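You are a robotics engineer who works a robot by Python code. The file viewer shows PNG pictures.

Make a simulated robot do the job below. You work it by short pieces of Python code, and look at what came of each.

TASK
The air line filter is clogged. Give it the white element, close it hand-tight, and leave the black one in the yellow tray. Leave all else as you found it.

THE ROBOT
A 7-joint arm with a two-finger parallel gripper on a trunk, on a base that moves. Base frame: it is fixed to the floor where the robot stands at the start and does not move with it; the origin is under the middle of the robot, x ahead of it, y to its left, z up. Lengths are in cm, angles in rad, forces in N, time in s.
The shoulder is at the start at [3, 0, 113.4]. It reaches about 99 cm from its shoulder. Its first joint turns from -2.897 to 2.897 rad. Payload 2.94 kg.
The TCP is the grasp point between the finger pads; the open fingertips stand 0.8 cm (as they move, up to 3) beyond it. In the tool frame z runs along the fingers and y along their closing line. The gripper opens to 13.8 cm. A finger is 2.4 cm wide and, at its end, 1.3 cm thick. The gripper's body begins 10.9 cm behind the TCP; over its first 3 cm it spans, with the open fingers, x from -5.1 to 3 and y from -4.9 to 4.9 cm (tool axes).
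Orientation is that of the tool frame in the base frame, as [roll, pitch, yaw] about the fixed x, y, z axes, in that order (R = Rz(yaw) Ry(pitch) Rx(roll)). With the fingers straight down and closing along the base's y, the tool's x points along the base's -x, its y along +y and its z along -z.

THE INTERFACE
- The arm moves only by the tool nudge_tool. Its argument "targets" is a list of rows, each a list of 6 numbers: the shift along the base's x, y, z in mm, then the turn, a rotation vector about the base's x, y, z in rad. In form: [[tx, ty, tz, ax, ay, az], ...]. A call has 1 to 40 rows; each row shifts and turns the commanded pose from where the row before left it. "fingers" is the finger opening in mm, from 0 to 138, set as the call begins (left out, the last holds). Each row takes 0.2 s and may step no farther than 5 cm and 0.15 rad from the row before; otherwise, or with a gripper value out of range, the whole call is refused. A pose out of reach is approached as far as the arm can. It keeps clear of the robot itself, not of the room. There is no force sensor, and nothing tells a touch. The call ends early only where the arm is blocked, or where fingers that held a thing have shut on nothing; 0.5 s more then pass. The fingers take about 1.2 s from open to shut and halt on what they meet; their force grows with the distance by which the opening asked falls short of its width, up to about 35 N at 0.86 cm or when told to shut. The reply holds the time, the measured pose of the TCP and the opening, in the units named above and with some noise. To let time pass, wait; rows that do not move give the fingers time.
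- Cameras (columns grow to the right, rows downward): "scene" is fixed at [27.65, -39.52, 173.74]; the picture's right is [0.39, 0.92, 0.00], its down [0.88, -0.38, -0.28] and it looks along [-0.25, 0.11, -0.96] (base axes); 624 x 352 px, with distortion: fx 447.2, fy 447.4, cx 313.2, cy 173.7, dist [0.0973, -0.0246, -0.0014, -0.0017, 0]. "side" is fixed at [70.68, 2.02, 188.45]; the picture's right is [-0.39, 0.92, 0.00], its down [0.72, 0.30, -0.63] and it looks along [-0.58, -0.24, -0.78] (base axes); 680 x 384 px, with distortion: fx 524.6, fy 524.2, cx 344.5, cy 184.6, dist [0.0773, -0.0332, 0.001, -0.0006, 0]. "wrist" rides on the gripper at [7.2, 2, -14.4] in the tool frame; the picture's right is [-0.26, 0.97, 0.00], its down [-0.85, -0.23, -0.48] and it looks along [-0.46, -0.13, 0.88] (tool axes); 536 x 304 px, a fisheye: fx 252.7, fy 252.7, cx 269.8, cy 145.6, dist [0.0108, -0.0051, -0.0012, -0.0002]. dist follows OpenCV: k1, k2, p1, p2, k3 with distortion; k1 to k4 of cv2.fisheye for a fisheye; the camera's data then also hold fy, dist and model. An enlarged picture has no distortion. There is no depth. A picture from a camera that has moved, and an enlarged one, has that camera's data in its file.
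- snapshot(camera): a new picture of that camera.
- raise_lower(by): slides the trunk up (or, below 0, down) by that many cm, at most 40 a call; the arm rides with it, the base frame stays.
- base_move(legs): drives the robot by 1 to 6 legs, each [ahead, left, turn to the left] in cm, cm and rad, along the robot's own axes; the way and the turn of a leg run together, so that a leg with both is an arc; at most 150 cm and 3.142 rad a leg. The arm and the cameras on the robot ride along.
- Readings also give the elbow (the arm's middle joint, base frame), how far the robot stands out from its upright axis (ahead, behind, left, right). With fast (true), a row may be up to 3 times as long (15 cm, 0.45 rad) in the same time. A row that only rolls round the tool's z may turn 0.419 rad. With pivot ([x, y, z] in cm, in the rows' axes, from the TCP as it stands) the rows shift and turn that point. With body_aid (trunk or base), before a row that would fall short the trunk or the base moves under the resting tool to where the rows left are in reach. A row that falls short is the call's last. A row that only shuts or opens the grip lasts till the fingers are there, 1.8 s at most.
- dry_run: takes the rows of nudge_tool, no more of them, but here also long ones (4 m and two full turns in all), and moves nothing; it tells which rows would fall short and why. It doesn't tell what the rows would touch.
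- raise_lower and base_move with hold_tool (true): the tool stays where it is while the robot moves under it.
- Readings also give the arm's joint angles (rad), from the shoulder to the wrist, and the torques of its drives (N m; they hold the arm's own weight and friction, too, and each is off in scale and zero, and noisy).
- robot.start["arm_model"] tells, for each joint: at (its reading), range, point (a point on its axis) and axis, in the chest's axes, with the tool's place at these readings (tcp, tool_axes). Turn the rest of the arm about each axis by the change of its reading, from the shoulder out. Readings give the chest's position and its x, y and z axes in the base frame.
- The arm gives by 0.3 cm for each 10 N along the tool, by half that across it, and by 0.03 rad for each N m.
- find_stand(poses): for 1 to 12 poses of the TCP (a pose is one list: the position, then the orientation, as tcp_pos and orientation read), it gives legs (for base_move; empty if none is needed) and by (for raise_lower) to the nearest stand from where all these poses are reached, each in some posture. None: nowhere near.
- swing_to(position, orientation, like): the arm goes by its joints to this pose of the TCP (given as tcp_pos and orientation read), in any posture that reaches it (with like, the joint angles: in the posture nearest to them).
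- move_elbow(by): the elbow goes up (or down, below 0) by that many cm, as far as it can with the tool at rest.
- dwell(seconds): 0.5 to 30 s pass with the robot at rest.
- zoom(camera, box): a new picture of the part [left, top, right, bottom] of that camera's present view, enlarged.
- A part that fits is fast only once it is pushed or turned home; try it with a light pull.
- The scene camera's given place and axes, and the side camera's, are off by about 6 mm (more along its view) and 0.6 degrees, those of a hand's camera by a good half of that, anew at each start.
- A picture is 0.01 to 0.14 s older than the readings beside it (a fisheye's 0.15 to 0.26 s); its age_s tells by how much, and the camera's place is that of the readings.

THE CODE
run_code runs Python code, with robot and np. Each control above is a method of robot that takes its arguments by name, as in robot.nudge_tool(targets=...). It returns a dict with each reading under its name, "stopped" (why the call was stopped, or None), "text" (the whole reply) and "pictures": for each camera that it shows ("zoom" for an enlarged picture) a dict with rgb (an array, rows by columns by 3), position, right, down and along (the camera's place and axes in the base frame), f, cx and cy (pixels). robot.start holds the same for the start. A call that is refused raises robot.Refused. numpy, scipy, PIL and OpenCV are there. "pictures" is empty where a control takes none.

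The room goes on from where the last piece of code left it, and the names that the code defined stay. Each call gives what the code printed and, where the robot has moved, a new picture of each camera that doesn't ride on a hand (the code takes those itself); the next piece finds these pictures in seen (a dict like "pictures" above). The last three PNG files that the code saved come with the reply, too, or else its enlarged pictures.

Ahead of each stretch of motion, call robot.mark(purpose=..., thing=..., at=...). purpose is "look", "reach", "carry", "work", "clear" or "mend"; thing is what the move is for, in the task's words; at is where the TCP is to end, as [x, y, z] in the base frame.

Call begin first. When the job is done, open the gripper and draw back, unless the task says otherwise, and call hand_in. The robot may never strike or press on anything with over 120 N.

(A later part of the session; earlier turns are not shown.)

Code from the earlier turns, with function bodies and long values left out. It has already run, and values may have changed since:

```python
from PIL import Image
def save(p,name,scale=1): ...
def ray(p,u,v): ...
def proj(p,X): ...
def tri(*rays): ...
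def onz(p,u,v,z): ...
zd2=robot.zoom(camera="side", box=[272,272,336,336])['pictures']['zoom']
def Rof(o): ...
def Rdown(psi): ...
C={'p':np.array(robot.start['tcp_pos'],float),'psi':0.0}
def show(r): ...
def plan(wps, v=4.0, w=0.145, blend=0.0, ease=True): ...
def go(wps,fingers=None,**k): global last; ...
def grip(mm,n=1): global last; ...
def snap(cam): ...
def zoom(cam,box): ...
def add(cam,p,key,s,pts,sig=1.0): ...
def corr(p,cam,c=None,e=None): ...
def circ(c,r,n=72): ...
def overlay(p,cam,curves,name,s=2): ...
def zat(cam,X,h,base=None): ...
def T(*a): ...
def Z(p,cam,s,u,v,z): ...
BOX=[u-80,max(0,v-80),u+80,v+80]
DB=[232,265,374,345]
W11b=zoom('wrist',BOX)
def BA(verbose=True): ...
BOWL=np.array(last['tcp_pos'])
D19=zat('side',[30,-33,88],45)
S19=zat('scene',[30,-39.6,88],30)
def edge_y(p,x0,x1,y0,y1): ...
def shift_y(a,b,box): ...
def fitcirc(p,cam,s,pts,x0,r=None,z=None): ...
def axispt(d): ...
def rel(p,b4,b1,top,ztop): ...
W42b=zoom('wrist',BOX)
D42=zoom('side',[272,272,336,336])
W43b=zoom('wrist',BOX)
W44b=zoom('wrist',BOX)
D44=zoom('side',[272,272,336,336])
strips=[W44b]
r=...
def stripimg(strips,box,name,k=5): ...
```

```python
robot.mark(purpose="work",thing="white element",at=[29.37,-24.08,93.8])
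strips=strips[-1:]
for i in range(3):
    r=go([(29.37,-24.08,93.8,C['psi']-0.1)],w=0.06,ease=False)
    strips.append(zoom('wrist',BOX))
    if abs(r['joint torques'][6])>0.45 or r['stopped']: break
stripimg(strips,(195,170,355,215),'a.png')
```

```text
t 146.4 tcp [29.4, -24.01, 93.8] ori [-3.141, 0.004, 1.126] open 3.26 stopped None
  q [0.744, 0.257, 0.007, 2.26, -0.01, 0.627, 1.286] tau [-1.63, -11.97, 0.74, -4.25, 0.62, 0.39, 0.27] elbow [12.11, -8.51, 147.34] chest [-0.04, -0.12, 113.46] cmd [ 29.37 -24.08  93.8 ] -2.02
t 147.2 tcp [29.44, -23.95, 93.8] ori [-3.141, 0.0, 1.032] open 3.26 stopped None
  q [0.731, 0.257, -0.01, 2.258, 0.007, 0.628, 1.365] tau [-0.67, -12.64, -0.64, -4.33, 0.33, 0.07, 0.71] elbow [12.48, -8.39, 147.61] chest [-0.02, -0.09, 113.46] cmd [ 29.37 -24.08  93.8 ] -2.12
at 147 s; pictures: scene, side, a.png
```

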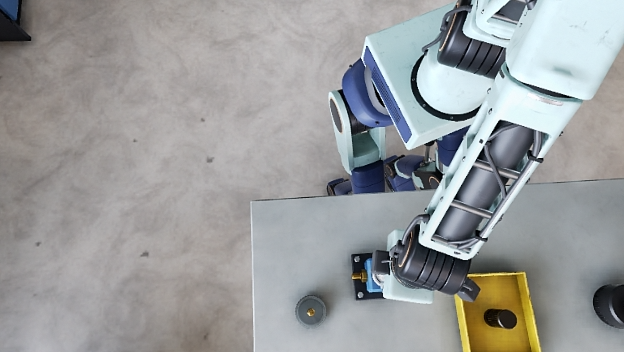

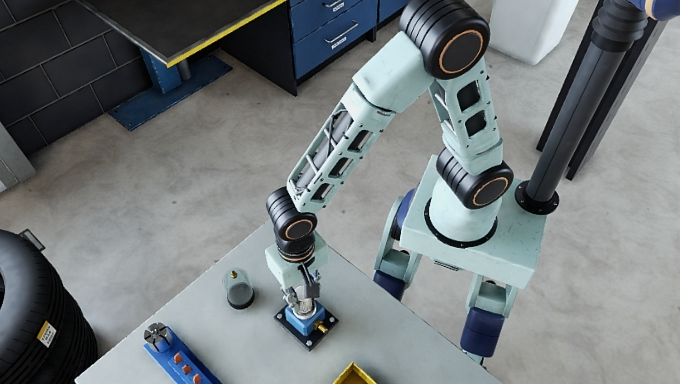

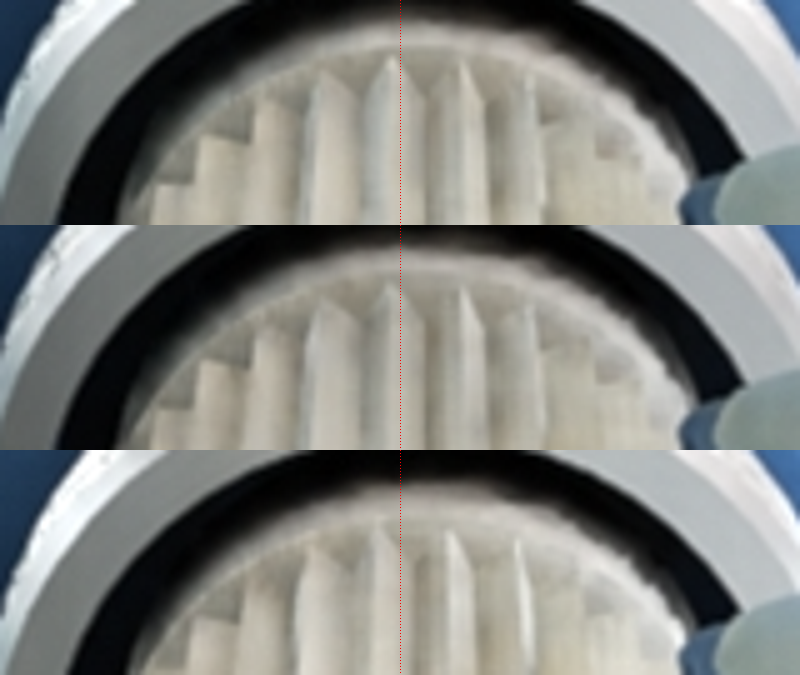

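```python
bt=T((S19,'scene',1.5,481,274),(D19,'side',2,415,200)); print(bt,BOWL)
B=(bt[0][:2]+BOWL[:2])/2
robot.mark(purpose="clear",thing="white element",at=[29.37,-24.08,101.5])
r=grip(82)
robot.mark(purpose="reach",thing="air line filter bowl",at=[float(B[0]),float(B[1]),88.05])
r=go([(29.37,-24.08,101.5,-1.55),(B[0],B[1],101.5,-0.55),(B[0],B[1],88.0,0.3)],v=3.2,blend=3.5)
W45b=zoom('wrist',BOX); save(W45b,'a.png',2)
D45=zoom('side',[272,272,336,336]); save(D45,'c.png',2)
```

```text
(array([ 30.053, -39.464,  93.242]), [0.02, 0.02]) [ 29.97 -39.63  88.09]
t 148.1 tcp [29.41, -23.96, 93.79] ori [-3.139, -0.003, 1.013] open 8.13 stopped None
  q [0.728, 0.257, -0.014, 2.258, 0.01, 0.628, 1.377] tau [-0.62, -12.69, 0.05, -4.91, -0.01, -0.01, 0.07] elbow [12.48, -8.39, 147.61] chest [-0.03, -0.1, 113.46] cmd [ 29.37 -24.08  93.8 ] -2.12
t 152.3 tcp [30.03, -39.58, 87.96] ori [-3.138, -0.002, -2.842] open 8.13 stopped None
  q [1.208, 0.641, 0.3, 1.861, -0.286, 0.682, -1.04] tau [-0.36, -17.94, 2.64, -4.77, 0.13, 0.06, -0.01] elbow [12.44, -22.13, 140.43] chest [0.01, -0.1, 113.4] cmd [ 30.012 -39.547  88.   ] 0.3
at 152 s; pictures: scene, side, a.png, c.png
```

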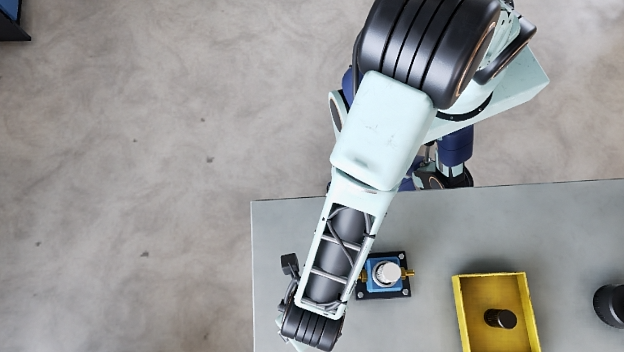

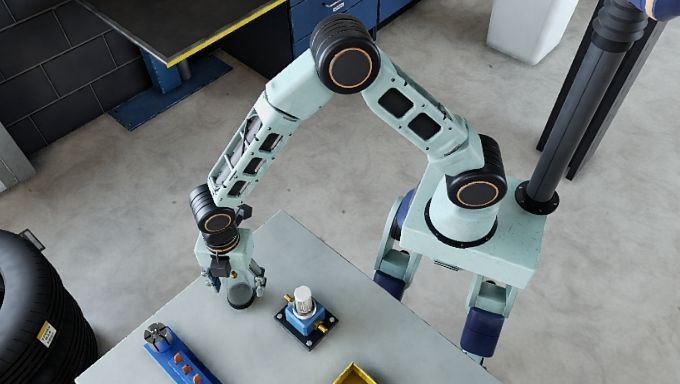

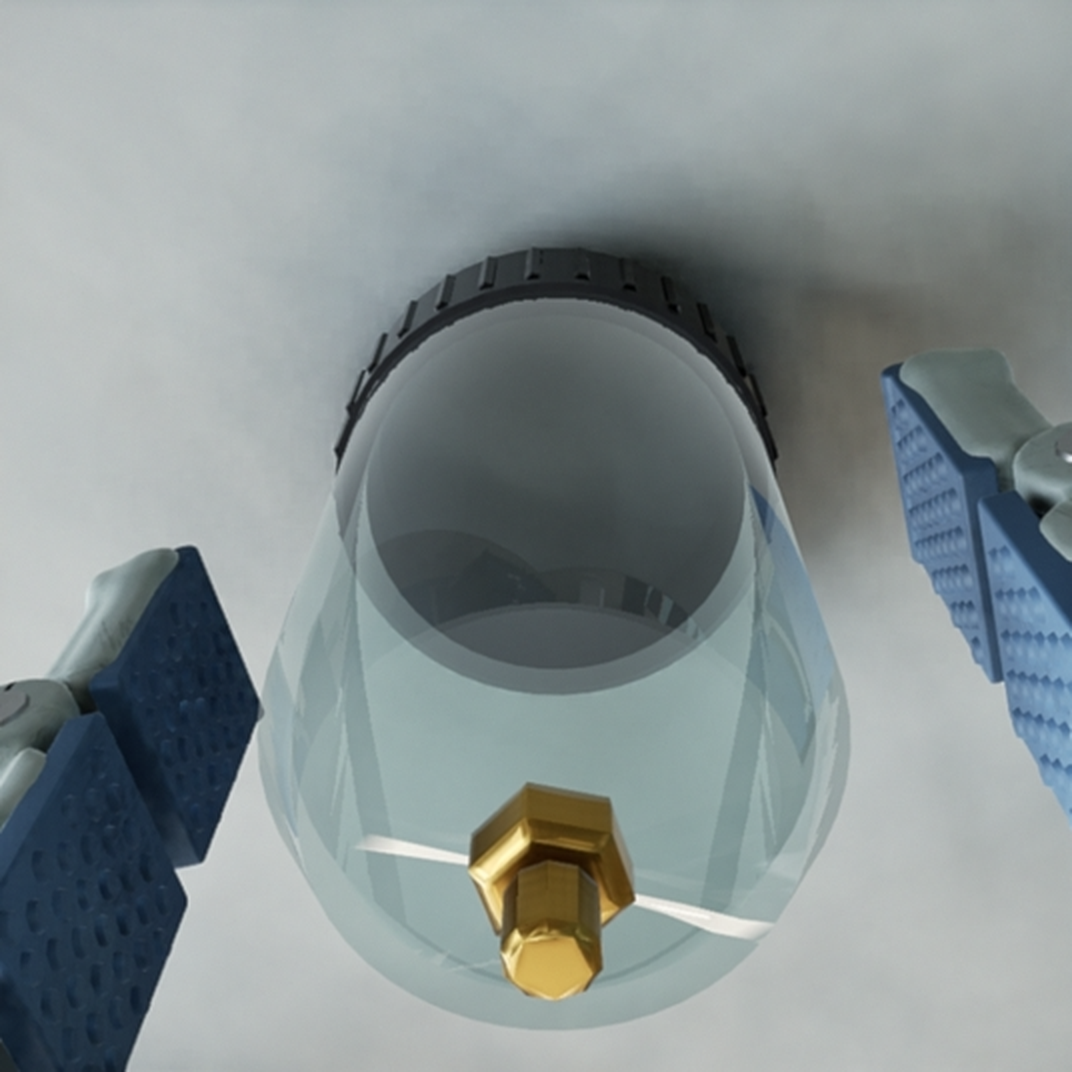

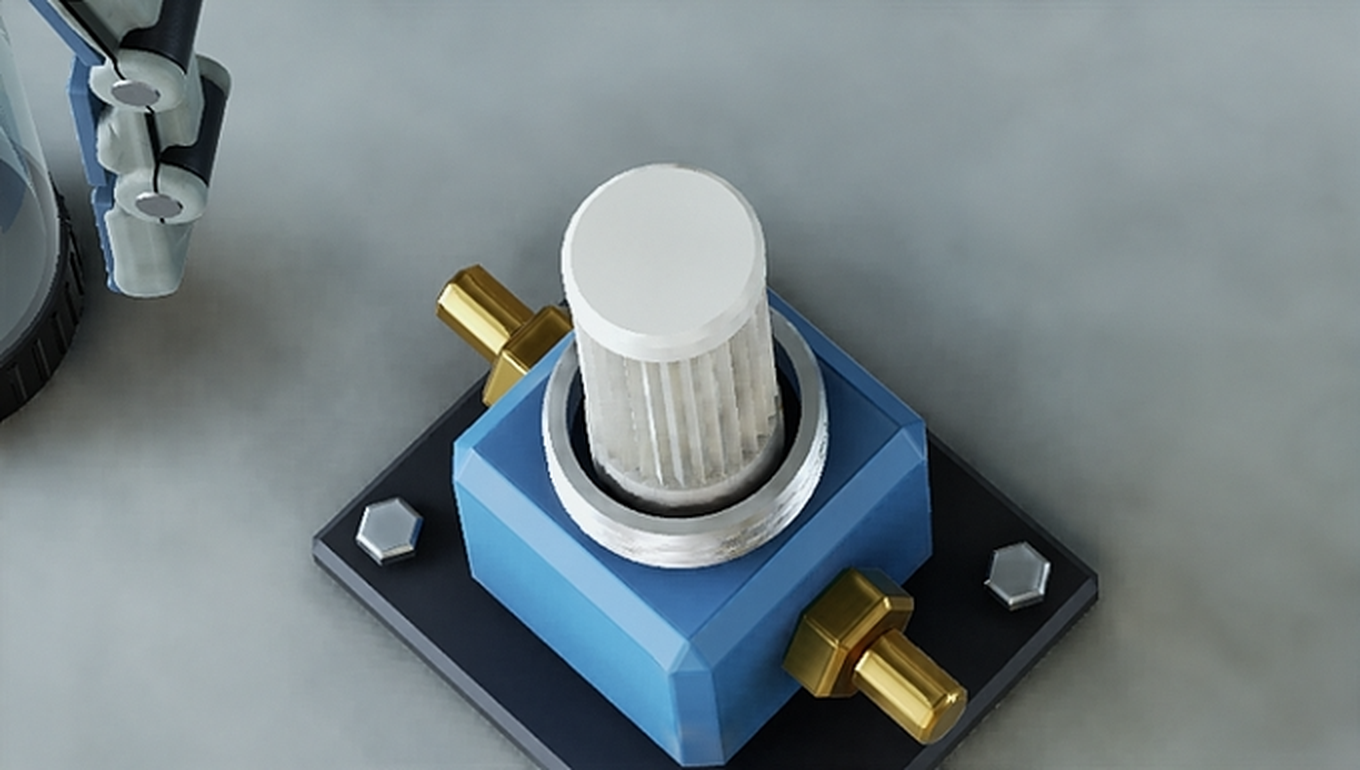

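```python
r=grip(0)
W46b=zoom('wrist',BOX)
robot.mark(purpose="carry",thing="air line filter bowl",at=[29.37,-24.08,94.1])
r=go([(B[0],B[1],104,1.1),(29.35,-24.1,104,1.9),(29.35,-24.1,95.7,2.4)],v=2.8,blend=2.5)
W47b=zoom('wrist',BOX); save(W47b,'a.png',2)
D47=zoom('side',DB); save(D47,'c.png',2)
```

```text
t 153.4 tcp [30.02, -39.57, 87.98] ori [-3.141, -0.001, -2.84] open 5.69 stopped None
  q [1.208, 0.639, 0.3, 1.861, -0.286, 0.682, -1.042] tau [-0.58, -18.2, 2.13, -4.51, 0.02, -0.02, 0.06] elbow [12.44, -22.13, 140.43] chest [0.02, -0.1, 113.4] cmd [ 30.012 -39.547  88.   ] 0.3
t 157.1 tcp [29.41, -24.19, 95.72] ori [-3.14, 0.001, -0.745] open 5.69 stopped None
  q [1.497, 0.305, 0.841, 2.241, -0.342, 0.723, -2.813] tau [-0.44, -11.15, 2.3, -5.08, 0.13, 0.01, 0.08] elbow [6.44, -12.81, 146.98] chest [0.03, -0.1, 113.42] cmd [ 29.35 -24.1   95.7 ] 2.4
at 157 s; pictures: scene, side, a.png, c.png
```

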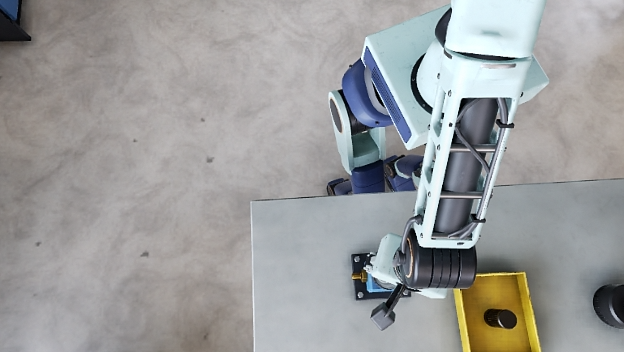

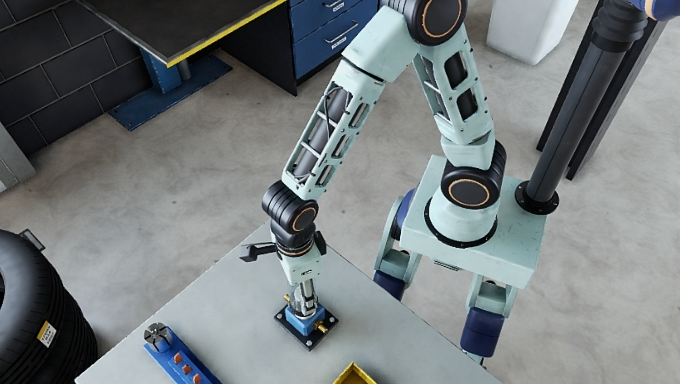

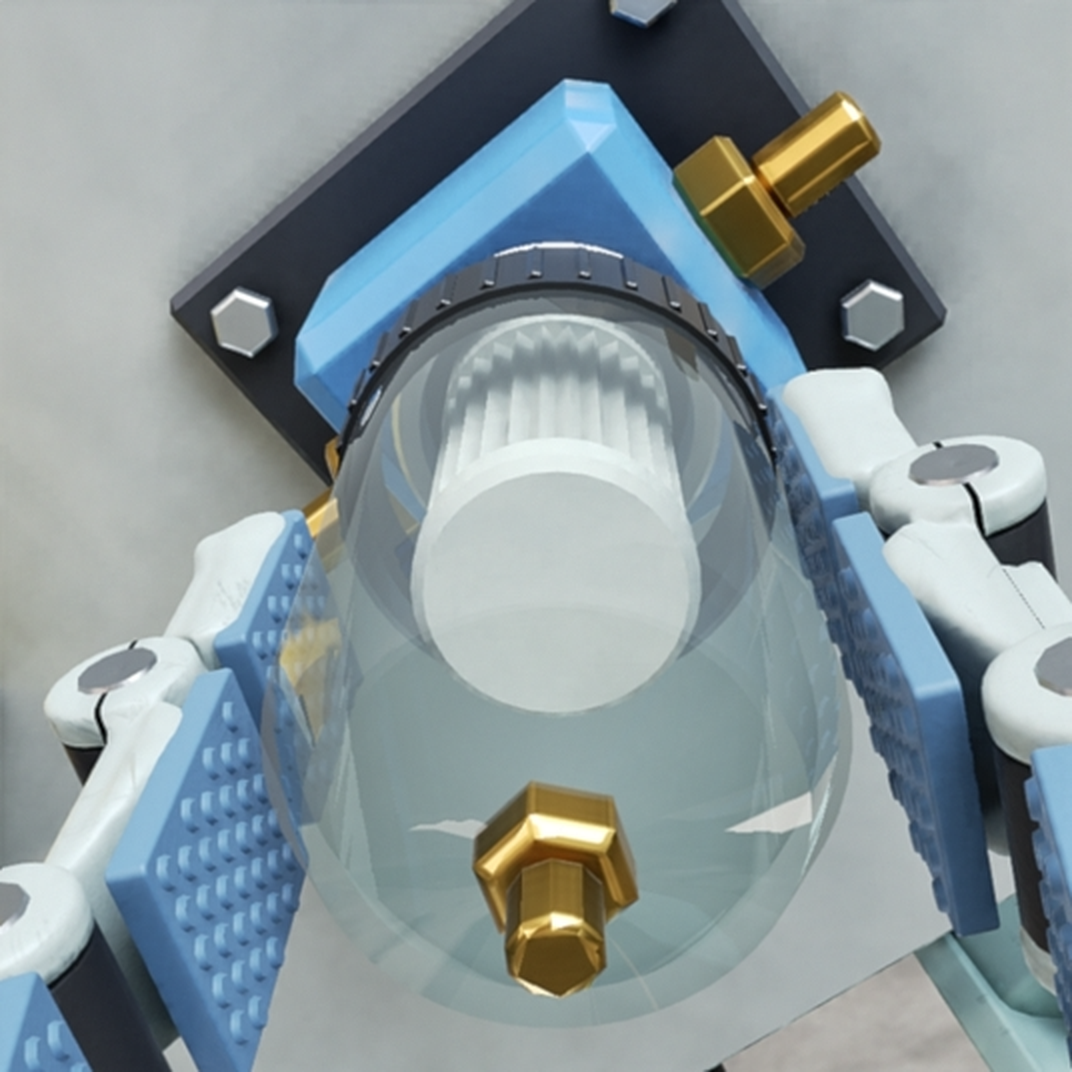

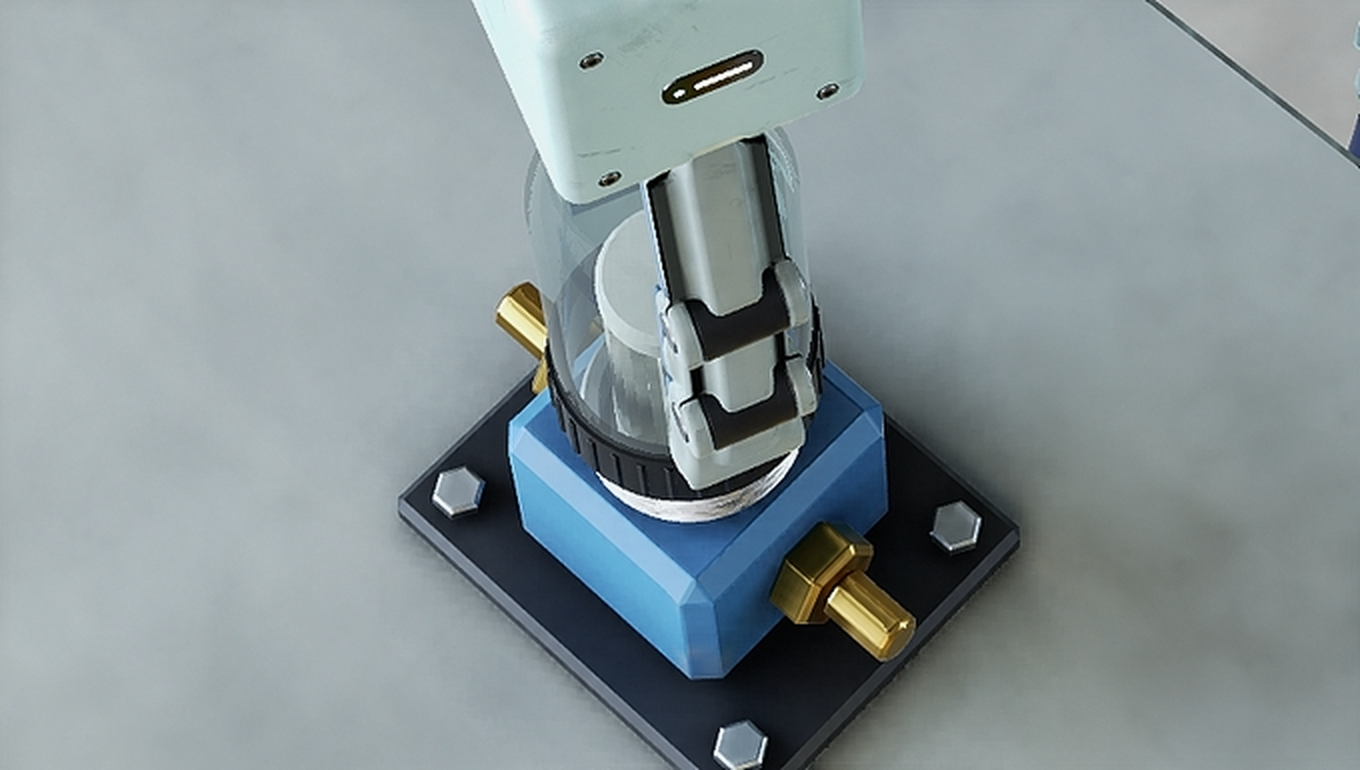

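```python
a=rel(W11b,(225,367),(890,334),(557,962),94.06+5.1)[0]
b=rel(W47b,(243,322),(873,315),(557,962),95.72+5.1)[0]
print(a,b,b-a)
d=b-a
if np.linalg.norm(d)<0.2:
    robot.mark(purpose="carry",thing="air line filter bowl",at=[29.37,-24.08,94.1])
    x,y=C['p'][:2]-0.6*d
    r=go([(x,y,95.3,2.4),(x,y,93.8,2.4)],v=0.45)
    W48b=zoom('wrist',BOX); save(W48b,'a.png',2)
    D48=zoom('side',DB); save(D48,'c.png',2)
```

```text
[ 0.054 -0.029] [-0.035  0.088] [-0.09   0.117]
t 158.5 tcp [29.49, -24.07, 94.14] ori [-3.138, 0.001, -0.745] open 5.69 stopped None
  q [1.461, 0.347, 0.805, 2.251, -0.394, 0.684, -2.772] tau [0.66, -9.87, 1.53, -4.13, -0.33, -0.35, 0.03] elbow [7.07, -14.17, 146.43] chest [-0.01, -0.06, 113.44] cmd [ 29.404 -24.17   93.8  ] 2.4
at 159 s; pictures: scene, side, a.png, c.png
```

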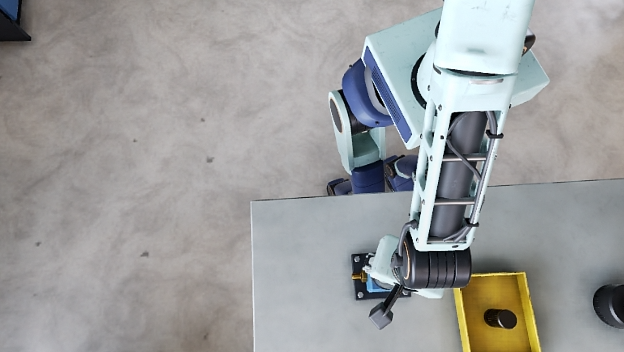

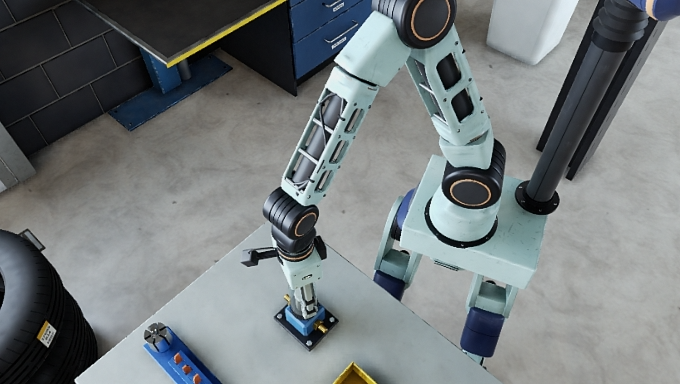

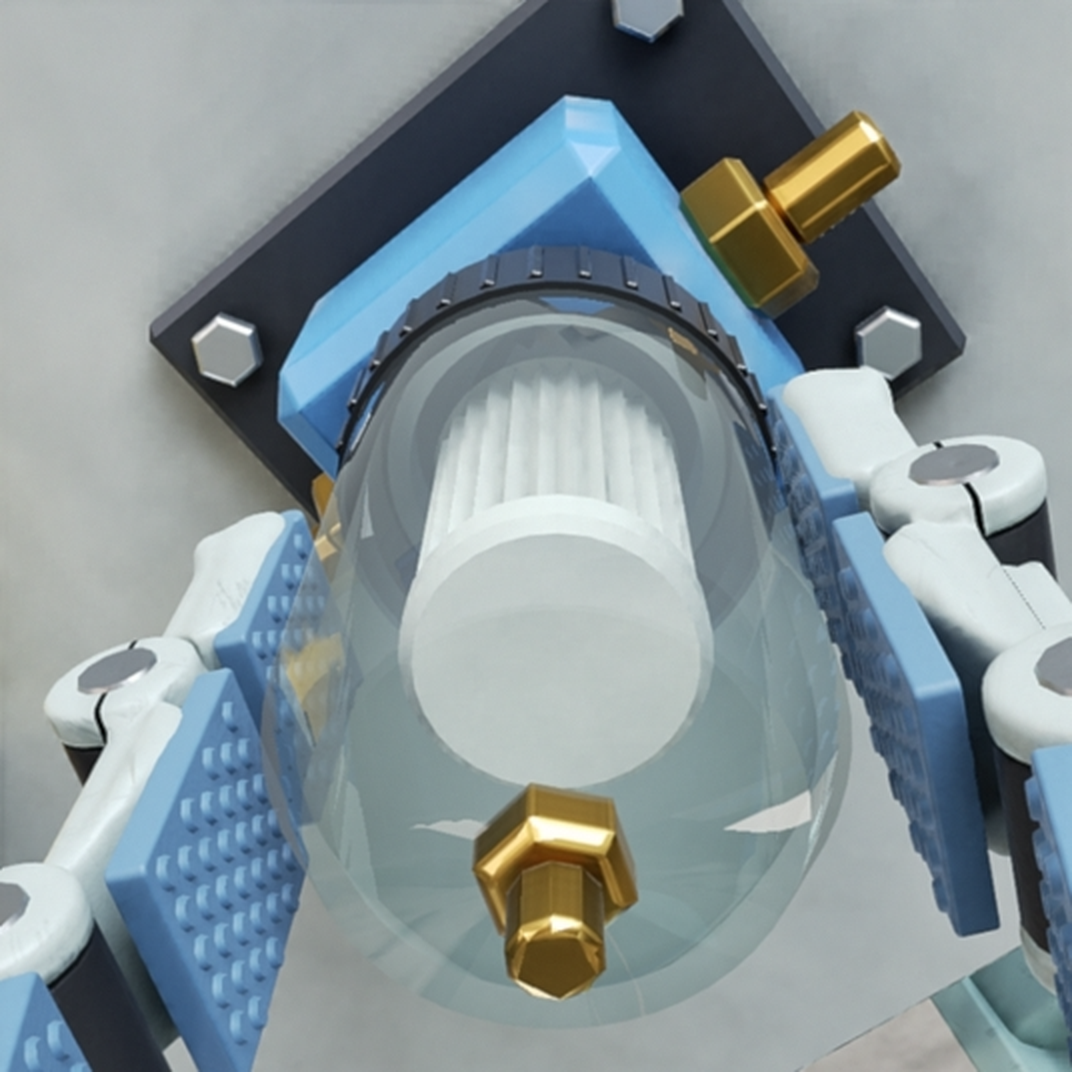

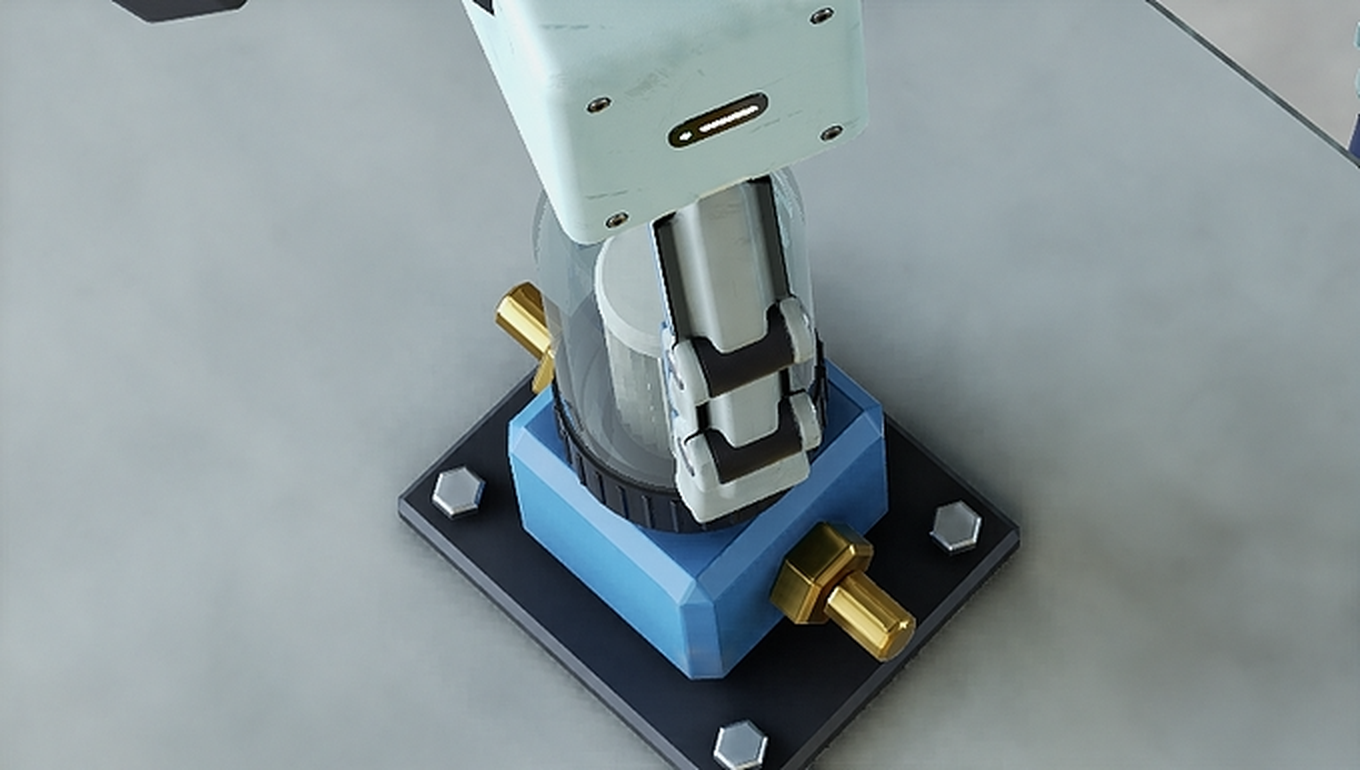

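```python
robot.mark(purpose="work",thing="air line filter bowl",at=[29.38,-24.09,93.95])
r=go([(29.39,-24.12,93.72,2.1),(29.38,-24.09,93.57,-3.45)],v=0.15,w=0.28)
z0=r['tcp_pos'][2]
r=go([(29.38,-24.09,94.3,-3.45)],v=0.37,ease=False)
W49b=zoom('wrist',BOX); save(W49b,'a.png',2)
D49=zoom('side',DB); save(D49,'c.png',2)
```

```text
t 163.3 tcp [29.5, -24.02, 93.9] ori [-3.138, -0.002, -0.305] open 5.69 stopped None
  q [0.396, 0.272, -0.379, 2.257, 0.171, 0.639, 2.545] tau [-0.63, -7.8, -1.02, -2.9, -0.08, -0.02, 0.13] elbow [14.5, -6.07, 147.36] chest [-0.01, 0.08, 113.42] cmd [ 29.38 -24.09  93.57] -3.45
t 163.8 tcp [29.49, -24.02, 93.91] ori [-3.138, -0.002, -0.305] open 5.69 stopped None
  q [0.396, 0.267, -0.38, 2.258, 0.171, 0.639, 2.545] tau [0.23, -14.5, -2.43, -5.05, -0.42, 0.26, 0.05] elbow [14.12, -5.94, 147.12] chest [0.09, 0.0, 113.42] cmd [ 29.38 -24.09  94.3 ] -3.45
at 164 s; pictures: scene, side, a.png, c.png
```

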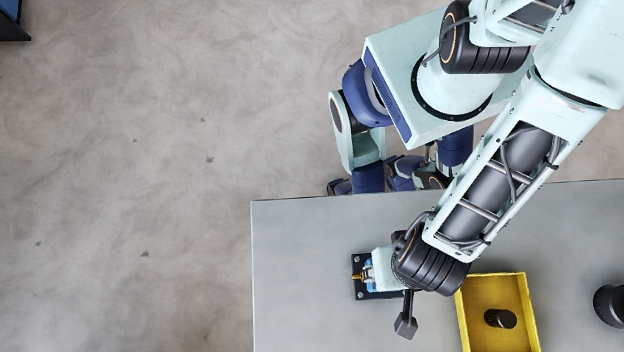

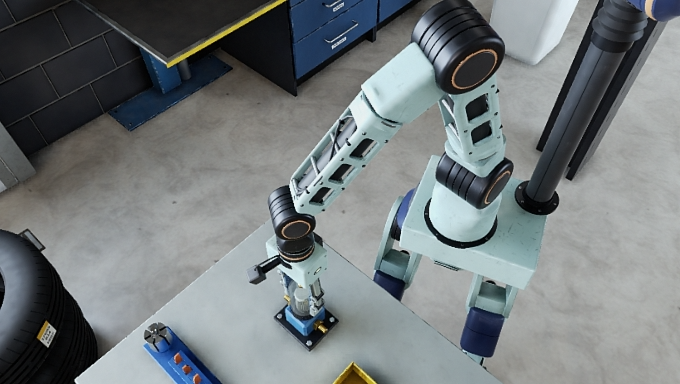

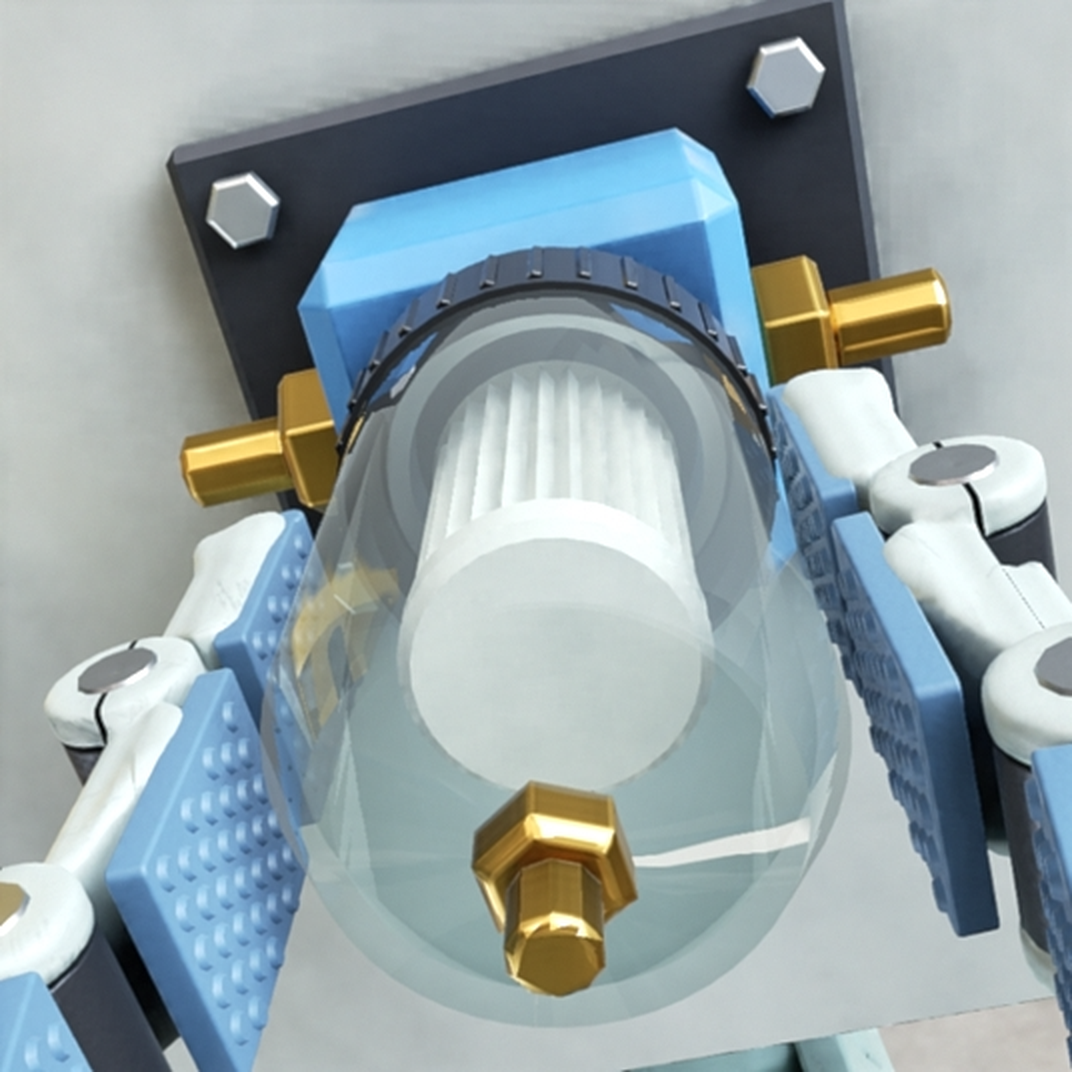

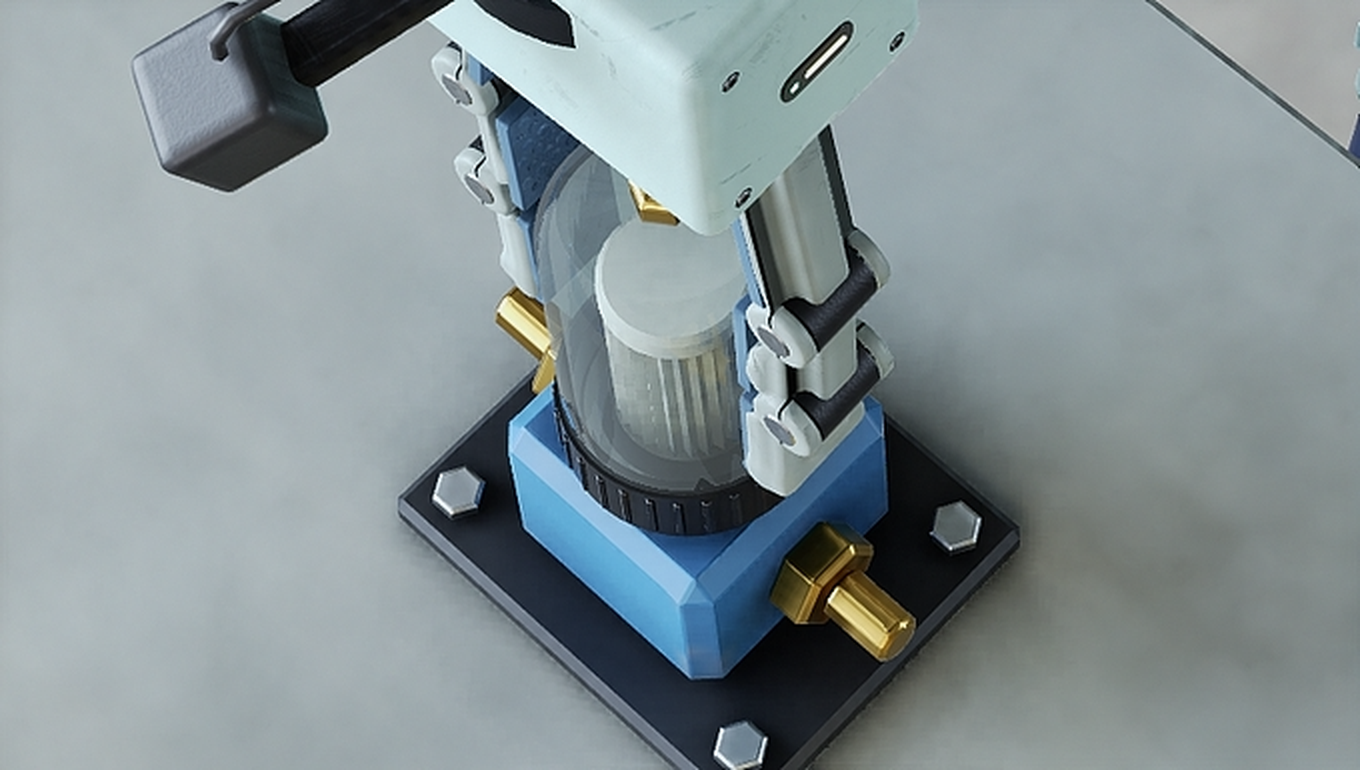

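```python
for zs_,ze in ((93.95,93.75),(93.8,93.6)):
    robot.mark(purpose="reach",thing="air line filter bowl",at=[29.38,-24.08,zs_])
    r=grip(78)
    r=go([(29.38,-24.08,zs_,2.4)],w=0.41)
    r=grip(0)
    Wa=zoom('wrist',BOX)
    robot.mark(purpose="work",thing="air line filter bowl",at=[29.38,-24.08,ze])
    r=go([(29.38,-24.08,ze,-3.45)],w=0.3)
    if r['stopped'] or abs(r['joint torques'][6])>0.25: break
save(Wa,'b.png',1)
W50b=zoom('wrist',BOX); save(W50b,'a.png',1)
D50=zoom('side',DB); save(D50,'c.png',2)
```

```text
t 164.6 tcp [29.33, -24.15, 94.16] ori [-3.14, -0.001, -0.31] open 7.76 stopped None
  q [0.393, 0.265, -0.384, 2.257, 0.168, 0.644, 2.553] tau [-0.65, -11.29, -0.67, -4.93, 0.03, -0.01, 0.04] elbow [13.96, -5.79, 147.37] chest [0.08, -0.08, 113.37] cmd [ 29.38 -24.09  94.3 ] -3.45
t 168.2 tcp [29.33, -24.05, 93.93] ori [-3.141, -0.001, -0.735] open 7.76 stopped None
  q [1.4, 0.326, 0.733, 2.26, -0.354, 0.665, -2.817] tau [-0.27, -10.36, 2.38, -4.87, 0.02, 0.02, 0.03] elbow [7.37, -13.09, 146.6] chest [0.09, -0.09, 113.35] cmd [ 29.38 -24.08  93.95] 2.4
t 169.3 tcp [29.35, -24.03, 93.94] ori [-3.141, -0.001, -0.74] open 5.67 stopped None
  q [1.4, 0.326, 0.733, 2.26, -0.353, 0.665, -2.815] tau [-0.98, -11.16, 2.56, -4.67, -0.07, 0.01, 0.07] elbow [7.37, -13.09, 146.6] chest [0.09, -0.08, 113.35] cmd [ 29.38 -24.08  93.95] 2.4
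t 173.9 tcp [29.4, -24.01, 93.92] ori [-3.14, -0.002, -0.311] open 5.67 stopped None
  q [0.361, 0.278, -0.419, 2.26, 0.194, 0.635, 2.529] tau [0.09, -10.63, -2.42, -4.55, -0.29, -0.34, 0.13] elbow [14.22, -5.62, 147.19] chest [0.09, -0.05, 113.36] cmd [ 29.38 -24.08  93.75] -3.45
t 174.6 tcp [29.24, -24.13, 93.83] ori [-3.14, -0.002, -0.313] open 7.83 stopped None
  q [0.363, 0.279, -0.419, 2.26, 0.195, 0.634, 2.527] tau [-0.57, -12.49, -0.59, -4.54, -0.01, -0.04, 0.0] elbow [14.36, -5.84, 147.06] chest [0.09, -0.08, 113.35] cmd [ 29.38 -24.08  93.75] -3.45
t 178.2 tcp [29.22, -24.09, 93.84] ori [-3.14, -0.004, -0.735] open 7.83 stopped None
  q [1.395, 0.328, 0.726, 2.264, -0.358, 0.654, -2.813] tau [-1.13, -11.14, 2.56, -4.8, 0.11, -0.08, 0.07] elbow [7.81, -13.43, 146.75] chest [-0.14, -0.01, 113.31] cmd [ 29.38 -24.08  93.8 ] 2.4
t 179.4 tcp [29.3, -24.04, 93.9] ori [-3.14, 0.002, -0.743] open 5.7 stopped None
  q [1.391, 0.333, 0.724, 2.257, -0.356, 0.665, -2.808] tau [-0.98, -11.53, 1.82, -4.13, -0.09, 0.0, 0.13] elbow [7.86, -13.66, 146.51] chest [-0.13, -0.01, 113.31] cmd [ 29.38 -24.08  93.8 ] 2.4
t 184.0 tcp [29.4, -24.02, 93.65] ori [-3.141, 0.002, -0.316] open 5.7 stopped None
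  q [0.34, 0.288, -0.44, 2.258, 0.208, 0.634, 2.524] tau [-0.69, -10.07, -1.65, -3.44, -0.13, 0.45, 0.13] elbow [15.05, -5.67, 146.92] chest [0.15, -0.11, 113.43] cmd [ 29.38 -24.08  93.6 ] -3.45
at 184 s; pictures: scene, side, b.png, a.png, c.png
```

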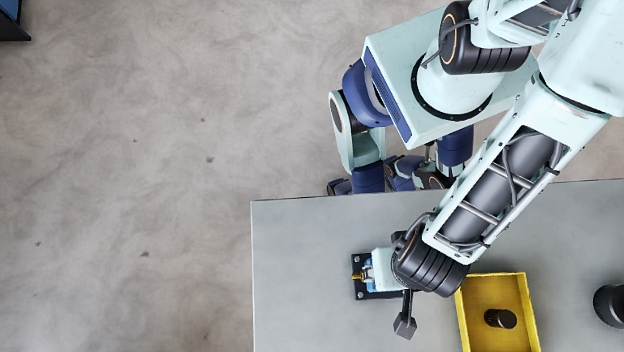

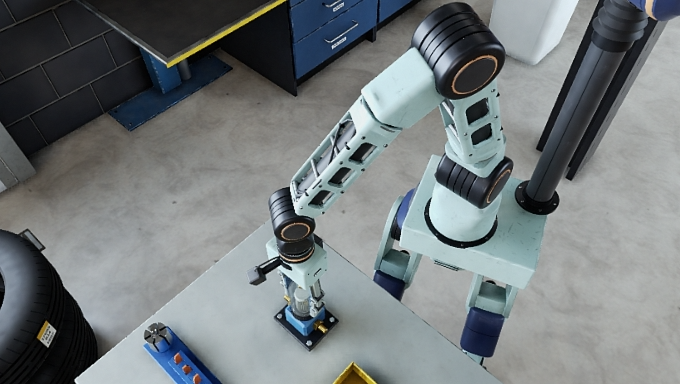

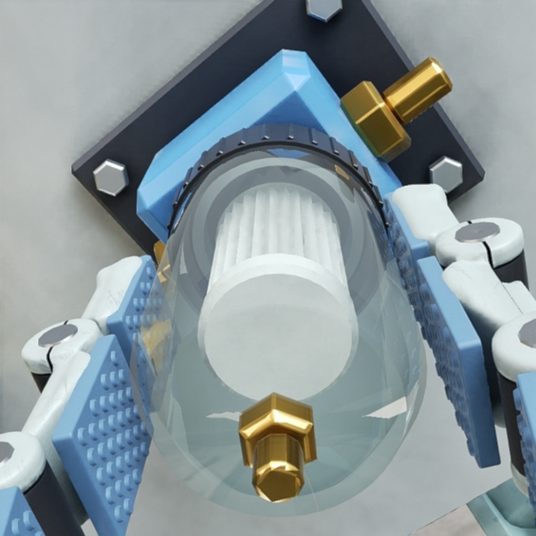

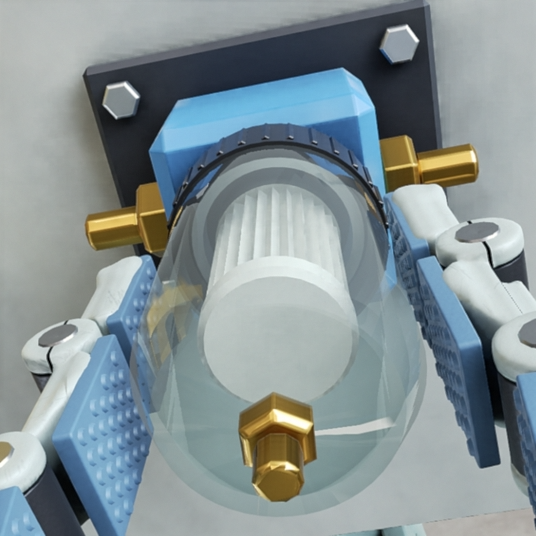

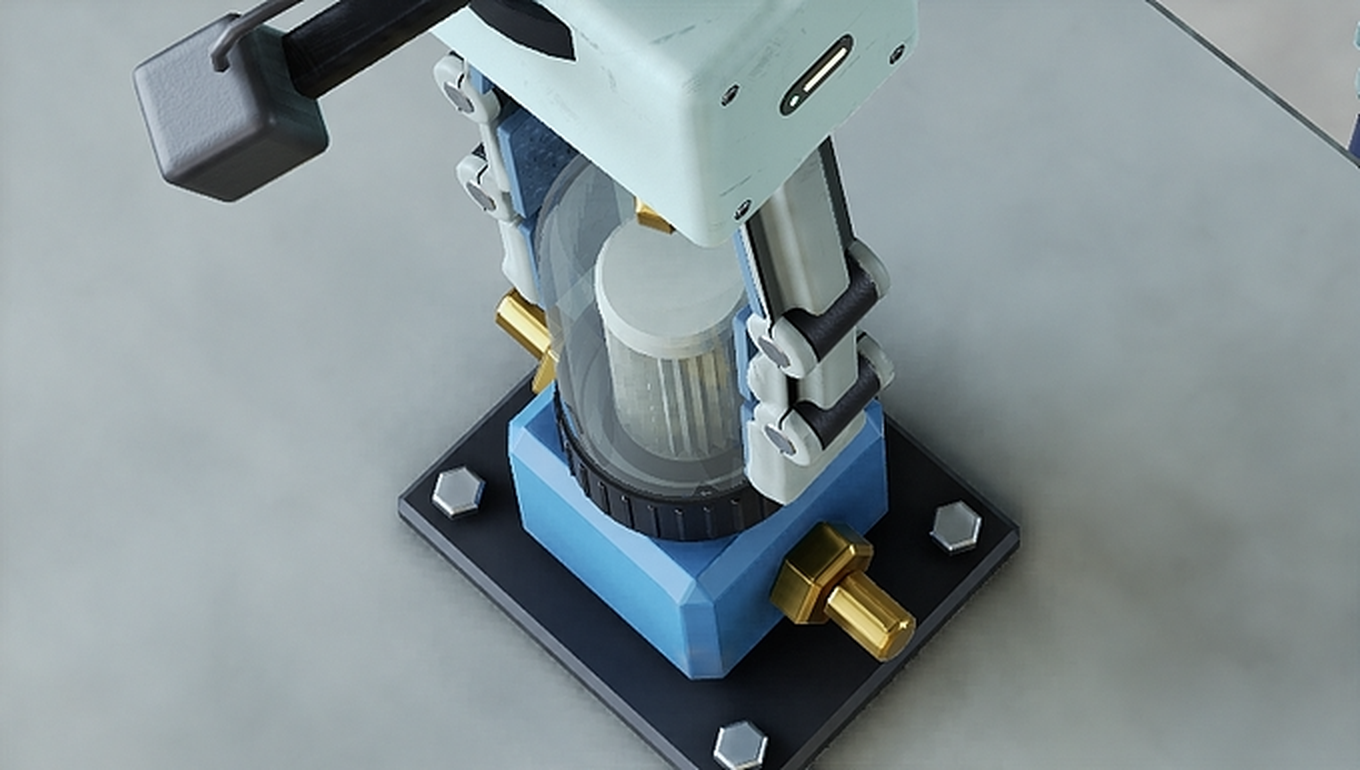

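```python
robot.mark(purpose="reach",thing="air line filter bowl",at=[29.38,-24.08,93.62])
r=grip(78)
r=go([(29.38,-24.08,93.62,-1.15)],w=0.41)
r=grip(0)
strips=[zoom('wrist',BOX)]
robot.mark(purpose="work",thing="air line filter bowl",at=[29.38,-24.08,93.58])
r=go([(29.38,-24.08,93.58,-2.3)],w=0.17)
strips.append(zoom('wrist',BOX))
t0=r['joint torques'][6]
for i in range(4):
    if r['stopped'] or r['joint torques'][6]>max(0.9,t0+0.35): break
    r=go([(29.38,-24.08,93.58,C['psi']-0.07)],w=0.04,ease=False)
    strips.append(zoom('wrist',BOX))
stripimg(strips,(195,112,355,152),'a.png')
```

```text
t 184.7 tcp [29.21, -23.99, 93.51] ori [-3.141, 0.001, -0.306] open 7.81 stopped None
  q [0.344, 0.288, -0.438, 2.262, 0.208, 0.63, 2.515] tau [-0.66, -12.54, -0.88, -4.76, -0.01, -0.04, 0.01] elbow [15.05, -5.67, 146.92] chest [0.14, -0.11, 113.43] cmd [ 29.38 -24.08  93.6 ] -3.45
t 186.5 tcp [29.26, -24.18, 93.52] ori [3.14, -0.001, 1.993] open 7.81 stopped None
  q [0.766, 0.264, 0.026, 2.26, -0.01, 0.618, 0.415] tau [-0.52, -12.27, 0.74, -4.79, 0.15, 0.11, 0.01] elbow [12.31, -8.52, 147.21] chest [0.12, -0.12, 113.39] cmd [ 29.38 -24.08  93.62] -1.15
t 187.7 tcp [29.32, -24.11, 93.59] ori [3.14, -0.001, 1.993] open 5.69 stopped None
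  q [0.766, 0.264, 0.026, 2.26, -0.009, 0.62, 0.414] tau [-0.85, -12.47, 0.32, -4.64, 0.0, 0.01, 0.07] elbow [12.31, -8.52, 147.21] chest [0.14, -0.11, 113.39] cmd [ 29.38 -24.08  93.62] -1.15
t 189.7 tcp [29.25, -24.18, 93.59] ori [3.139, 0.0, 0.847] open 5.69 stopped None
  q [0.546, 0.267, -0.215, 2.264, 0.098, 0.618, 1.463] tau [-0.83, -12.38, -1.07, -4.79, 0.3, -0.09, 0.52] elbow [13.25, -7.15, 147.42] chest [0.14, -0.11, 113.39] cmd [ 29.38 -24.08  93.58] -2.3
t 190.3 tcp [29.24, -24.18, 93.59] ori [3.14, 0.0, 0.781] open 5.69 stopped None
  q [0.534, 0.267, -0.229, 2.264, 0.103, 0.618, 1.52] tau [-0.91, -12.32, -0.57, -4.8, 0.45, -0.07, 0.58] elbow [13.49, -7.01, 147.29] chest [0.14, -0.11, 113.39] cmd [ 29.38 -24.08  93.58] -2.37
t 190.9 tcp [29.24, -24.17, 93.58] ori [3.141, -0.001, 0.714] open 5.69 stopped None
  q [0.52, 0.269, -0.243, 2.264, 0.11, 0.618, 1.585] tau [-1.0, -12.14, -1.07, -4.61, 0.41, -0.04, 0.55] elbow [13.94, -7.25, 147.01] chest [0.14, -0.11, 113.39] cmd [ 29.38 -24.08  93.58] -2.44
t 191.5 tcp [29.26, -24.23, 93.57] ori [3.139, 0.002, 0.656] open 5.69 stopped None
  q [0.508, 0.269, -0.255, 2.264, 0.113, 0.62, 1.641] tau [-0.02, -11.9, -1.75, -4.65, 0.59, 0.07, 1.03] elbow [13.68, -6.9, 147.22] chest [0.15, -0.1, 113.39] cmd [ 29.38 -24.08  93.58] -2.51
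at 191 s; pictures: scene, side, a.png
```

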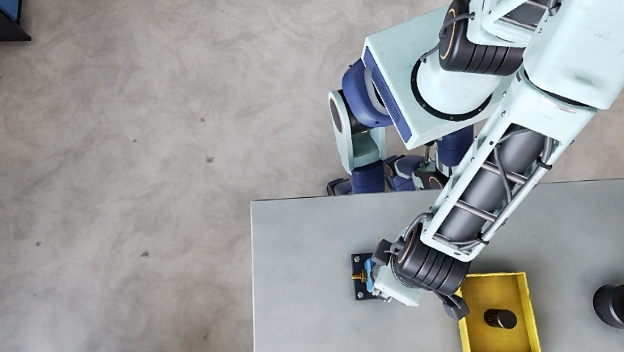

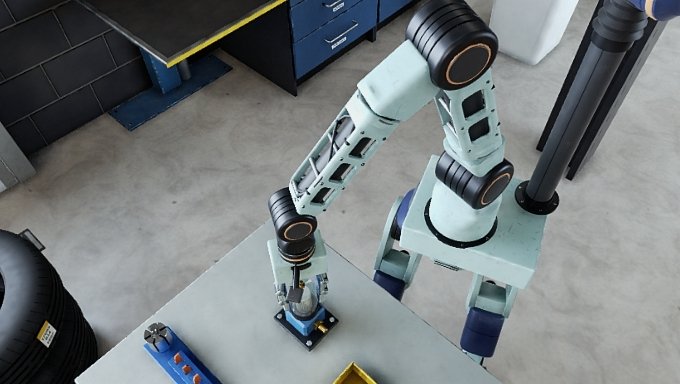

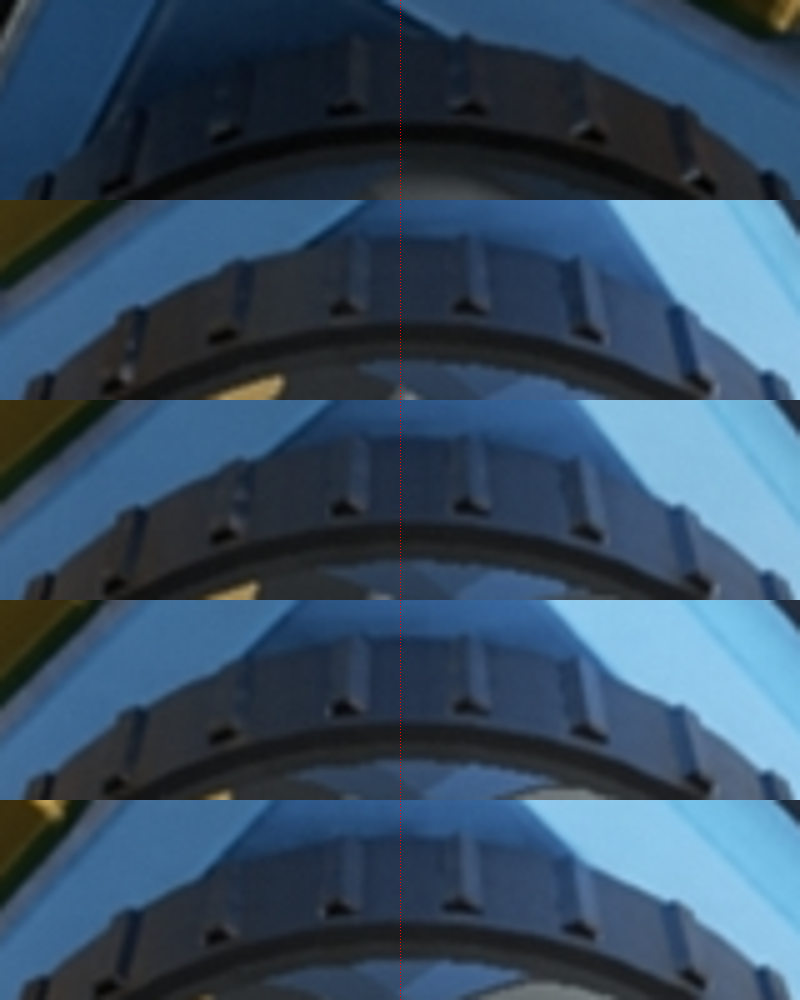

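```python
robot.mark(purpose="clear",thing="air line filter bowl",at=[20,-31,114])
r=grip(95)
r=go([(29.38,-24.08,108,C['psi']),(20,-31,114,C['psi'])],v=3.8,blend=4)
D60=zoom('side',[272,272,336,336])
Image.fromarray(np.hstack([zd2['rgb'][:,140:560],D60['rgb'][:,140:560]])).resize((1680,770),Image.LANCZOS).save('a.png')
print('collar shift vs start',shift_y(zd2,D60,(320,288,365,302)))
S60=zoom('scene',[330,230,624,352]); save(S60,'b.png',2)
```

```text
t 192.6 tcp [29.26, -24.24, 93.58] ori [3.139, 0.003, 0.627] open 9.53 stopped None
  q [0.501, 0.269, -0.262, 2.262, 0.117, 0.62, 1.665] tau [-1.06, -12.15, -0.43, -4.57, 0.06, -0.06, 0.06] elbow [13.88, -6.8, 147.19] chest [0.14, -0.11, 113.39] cmd [ 29.38 -24.08  93.58] -2.51
t 194.9 tcp [20.09, -31.13, 113.98] ori [3.141, -0.002, 0.628] open 9.53 stopped None
  q [0.593, -0.066, -0.454, 1.969, -0.03, 1.232, 1.477] tau [-0.92, -8.25, 1.12, -6.5, -0.04, 0.01, 0.09] elbow [2.75, -1.44, 149.49] chest [0.15, -0.11, 113.39] cmd [ 20. -31. 114.] -2.51
collar shift vs start [0.948 0.   ]
at 195 s; pictures: scene, side, a.png, b.png
```

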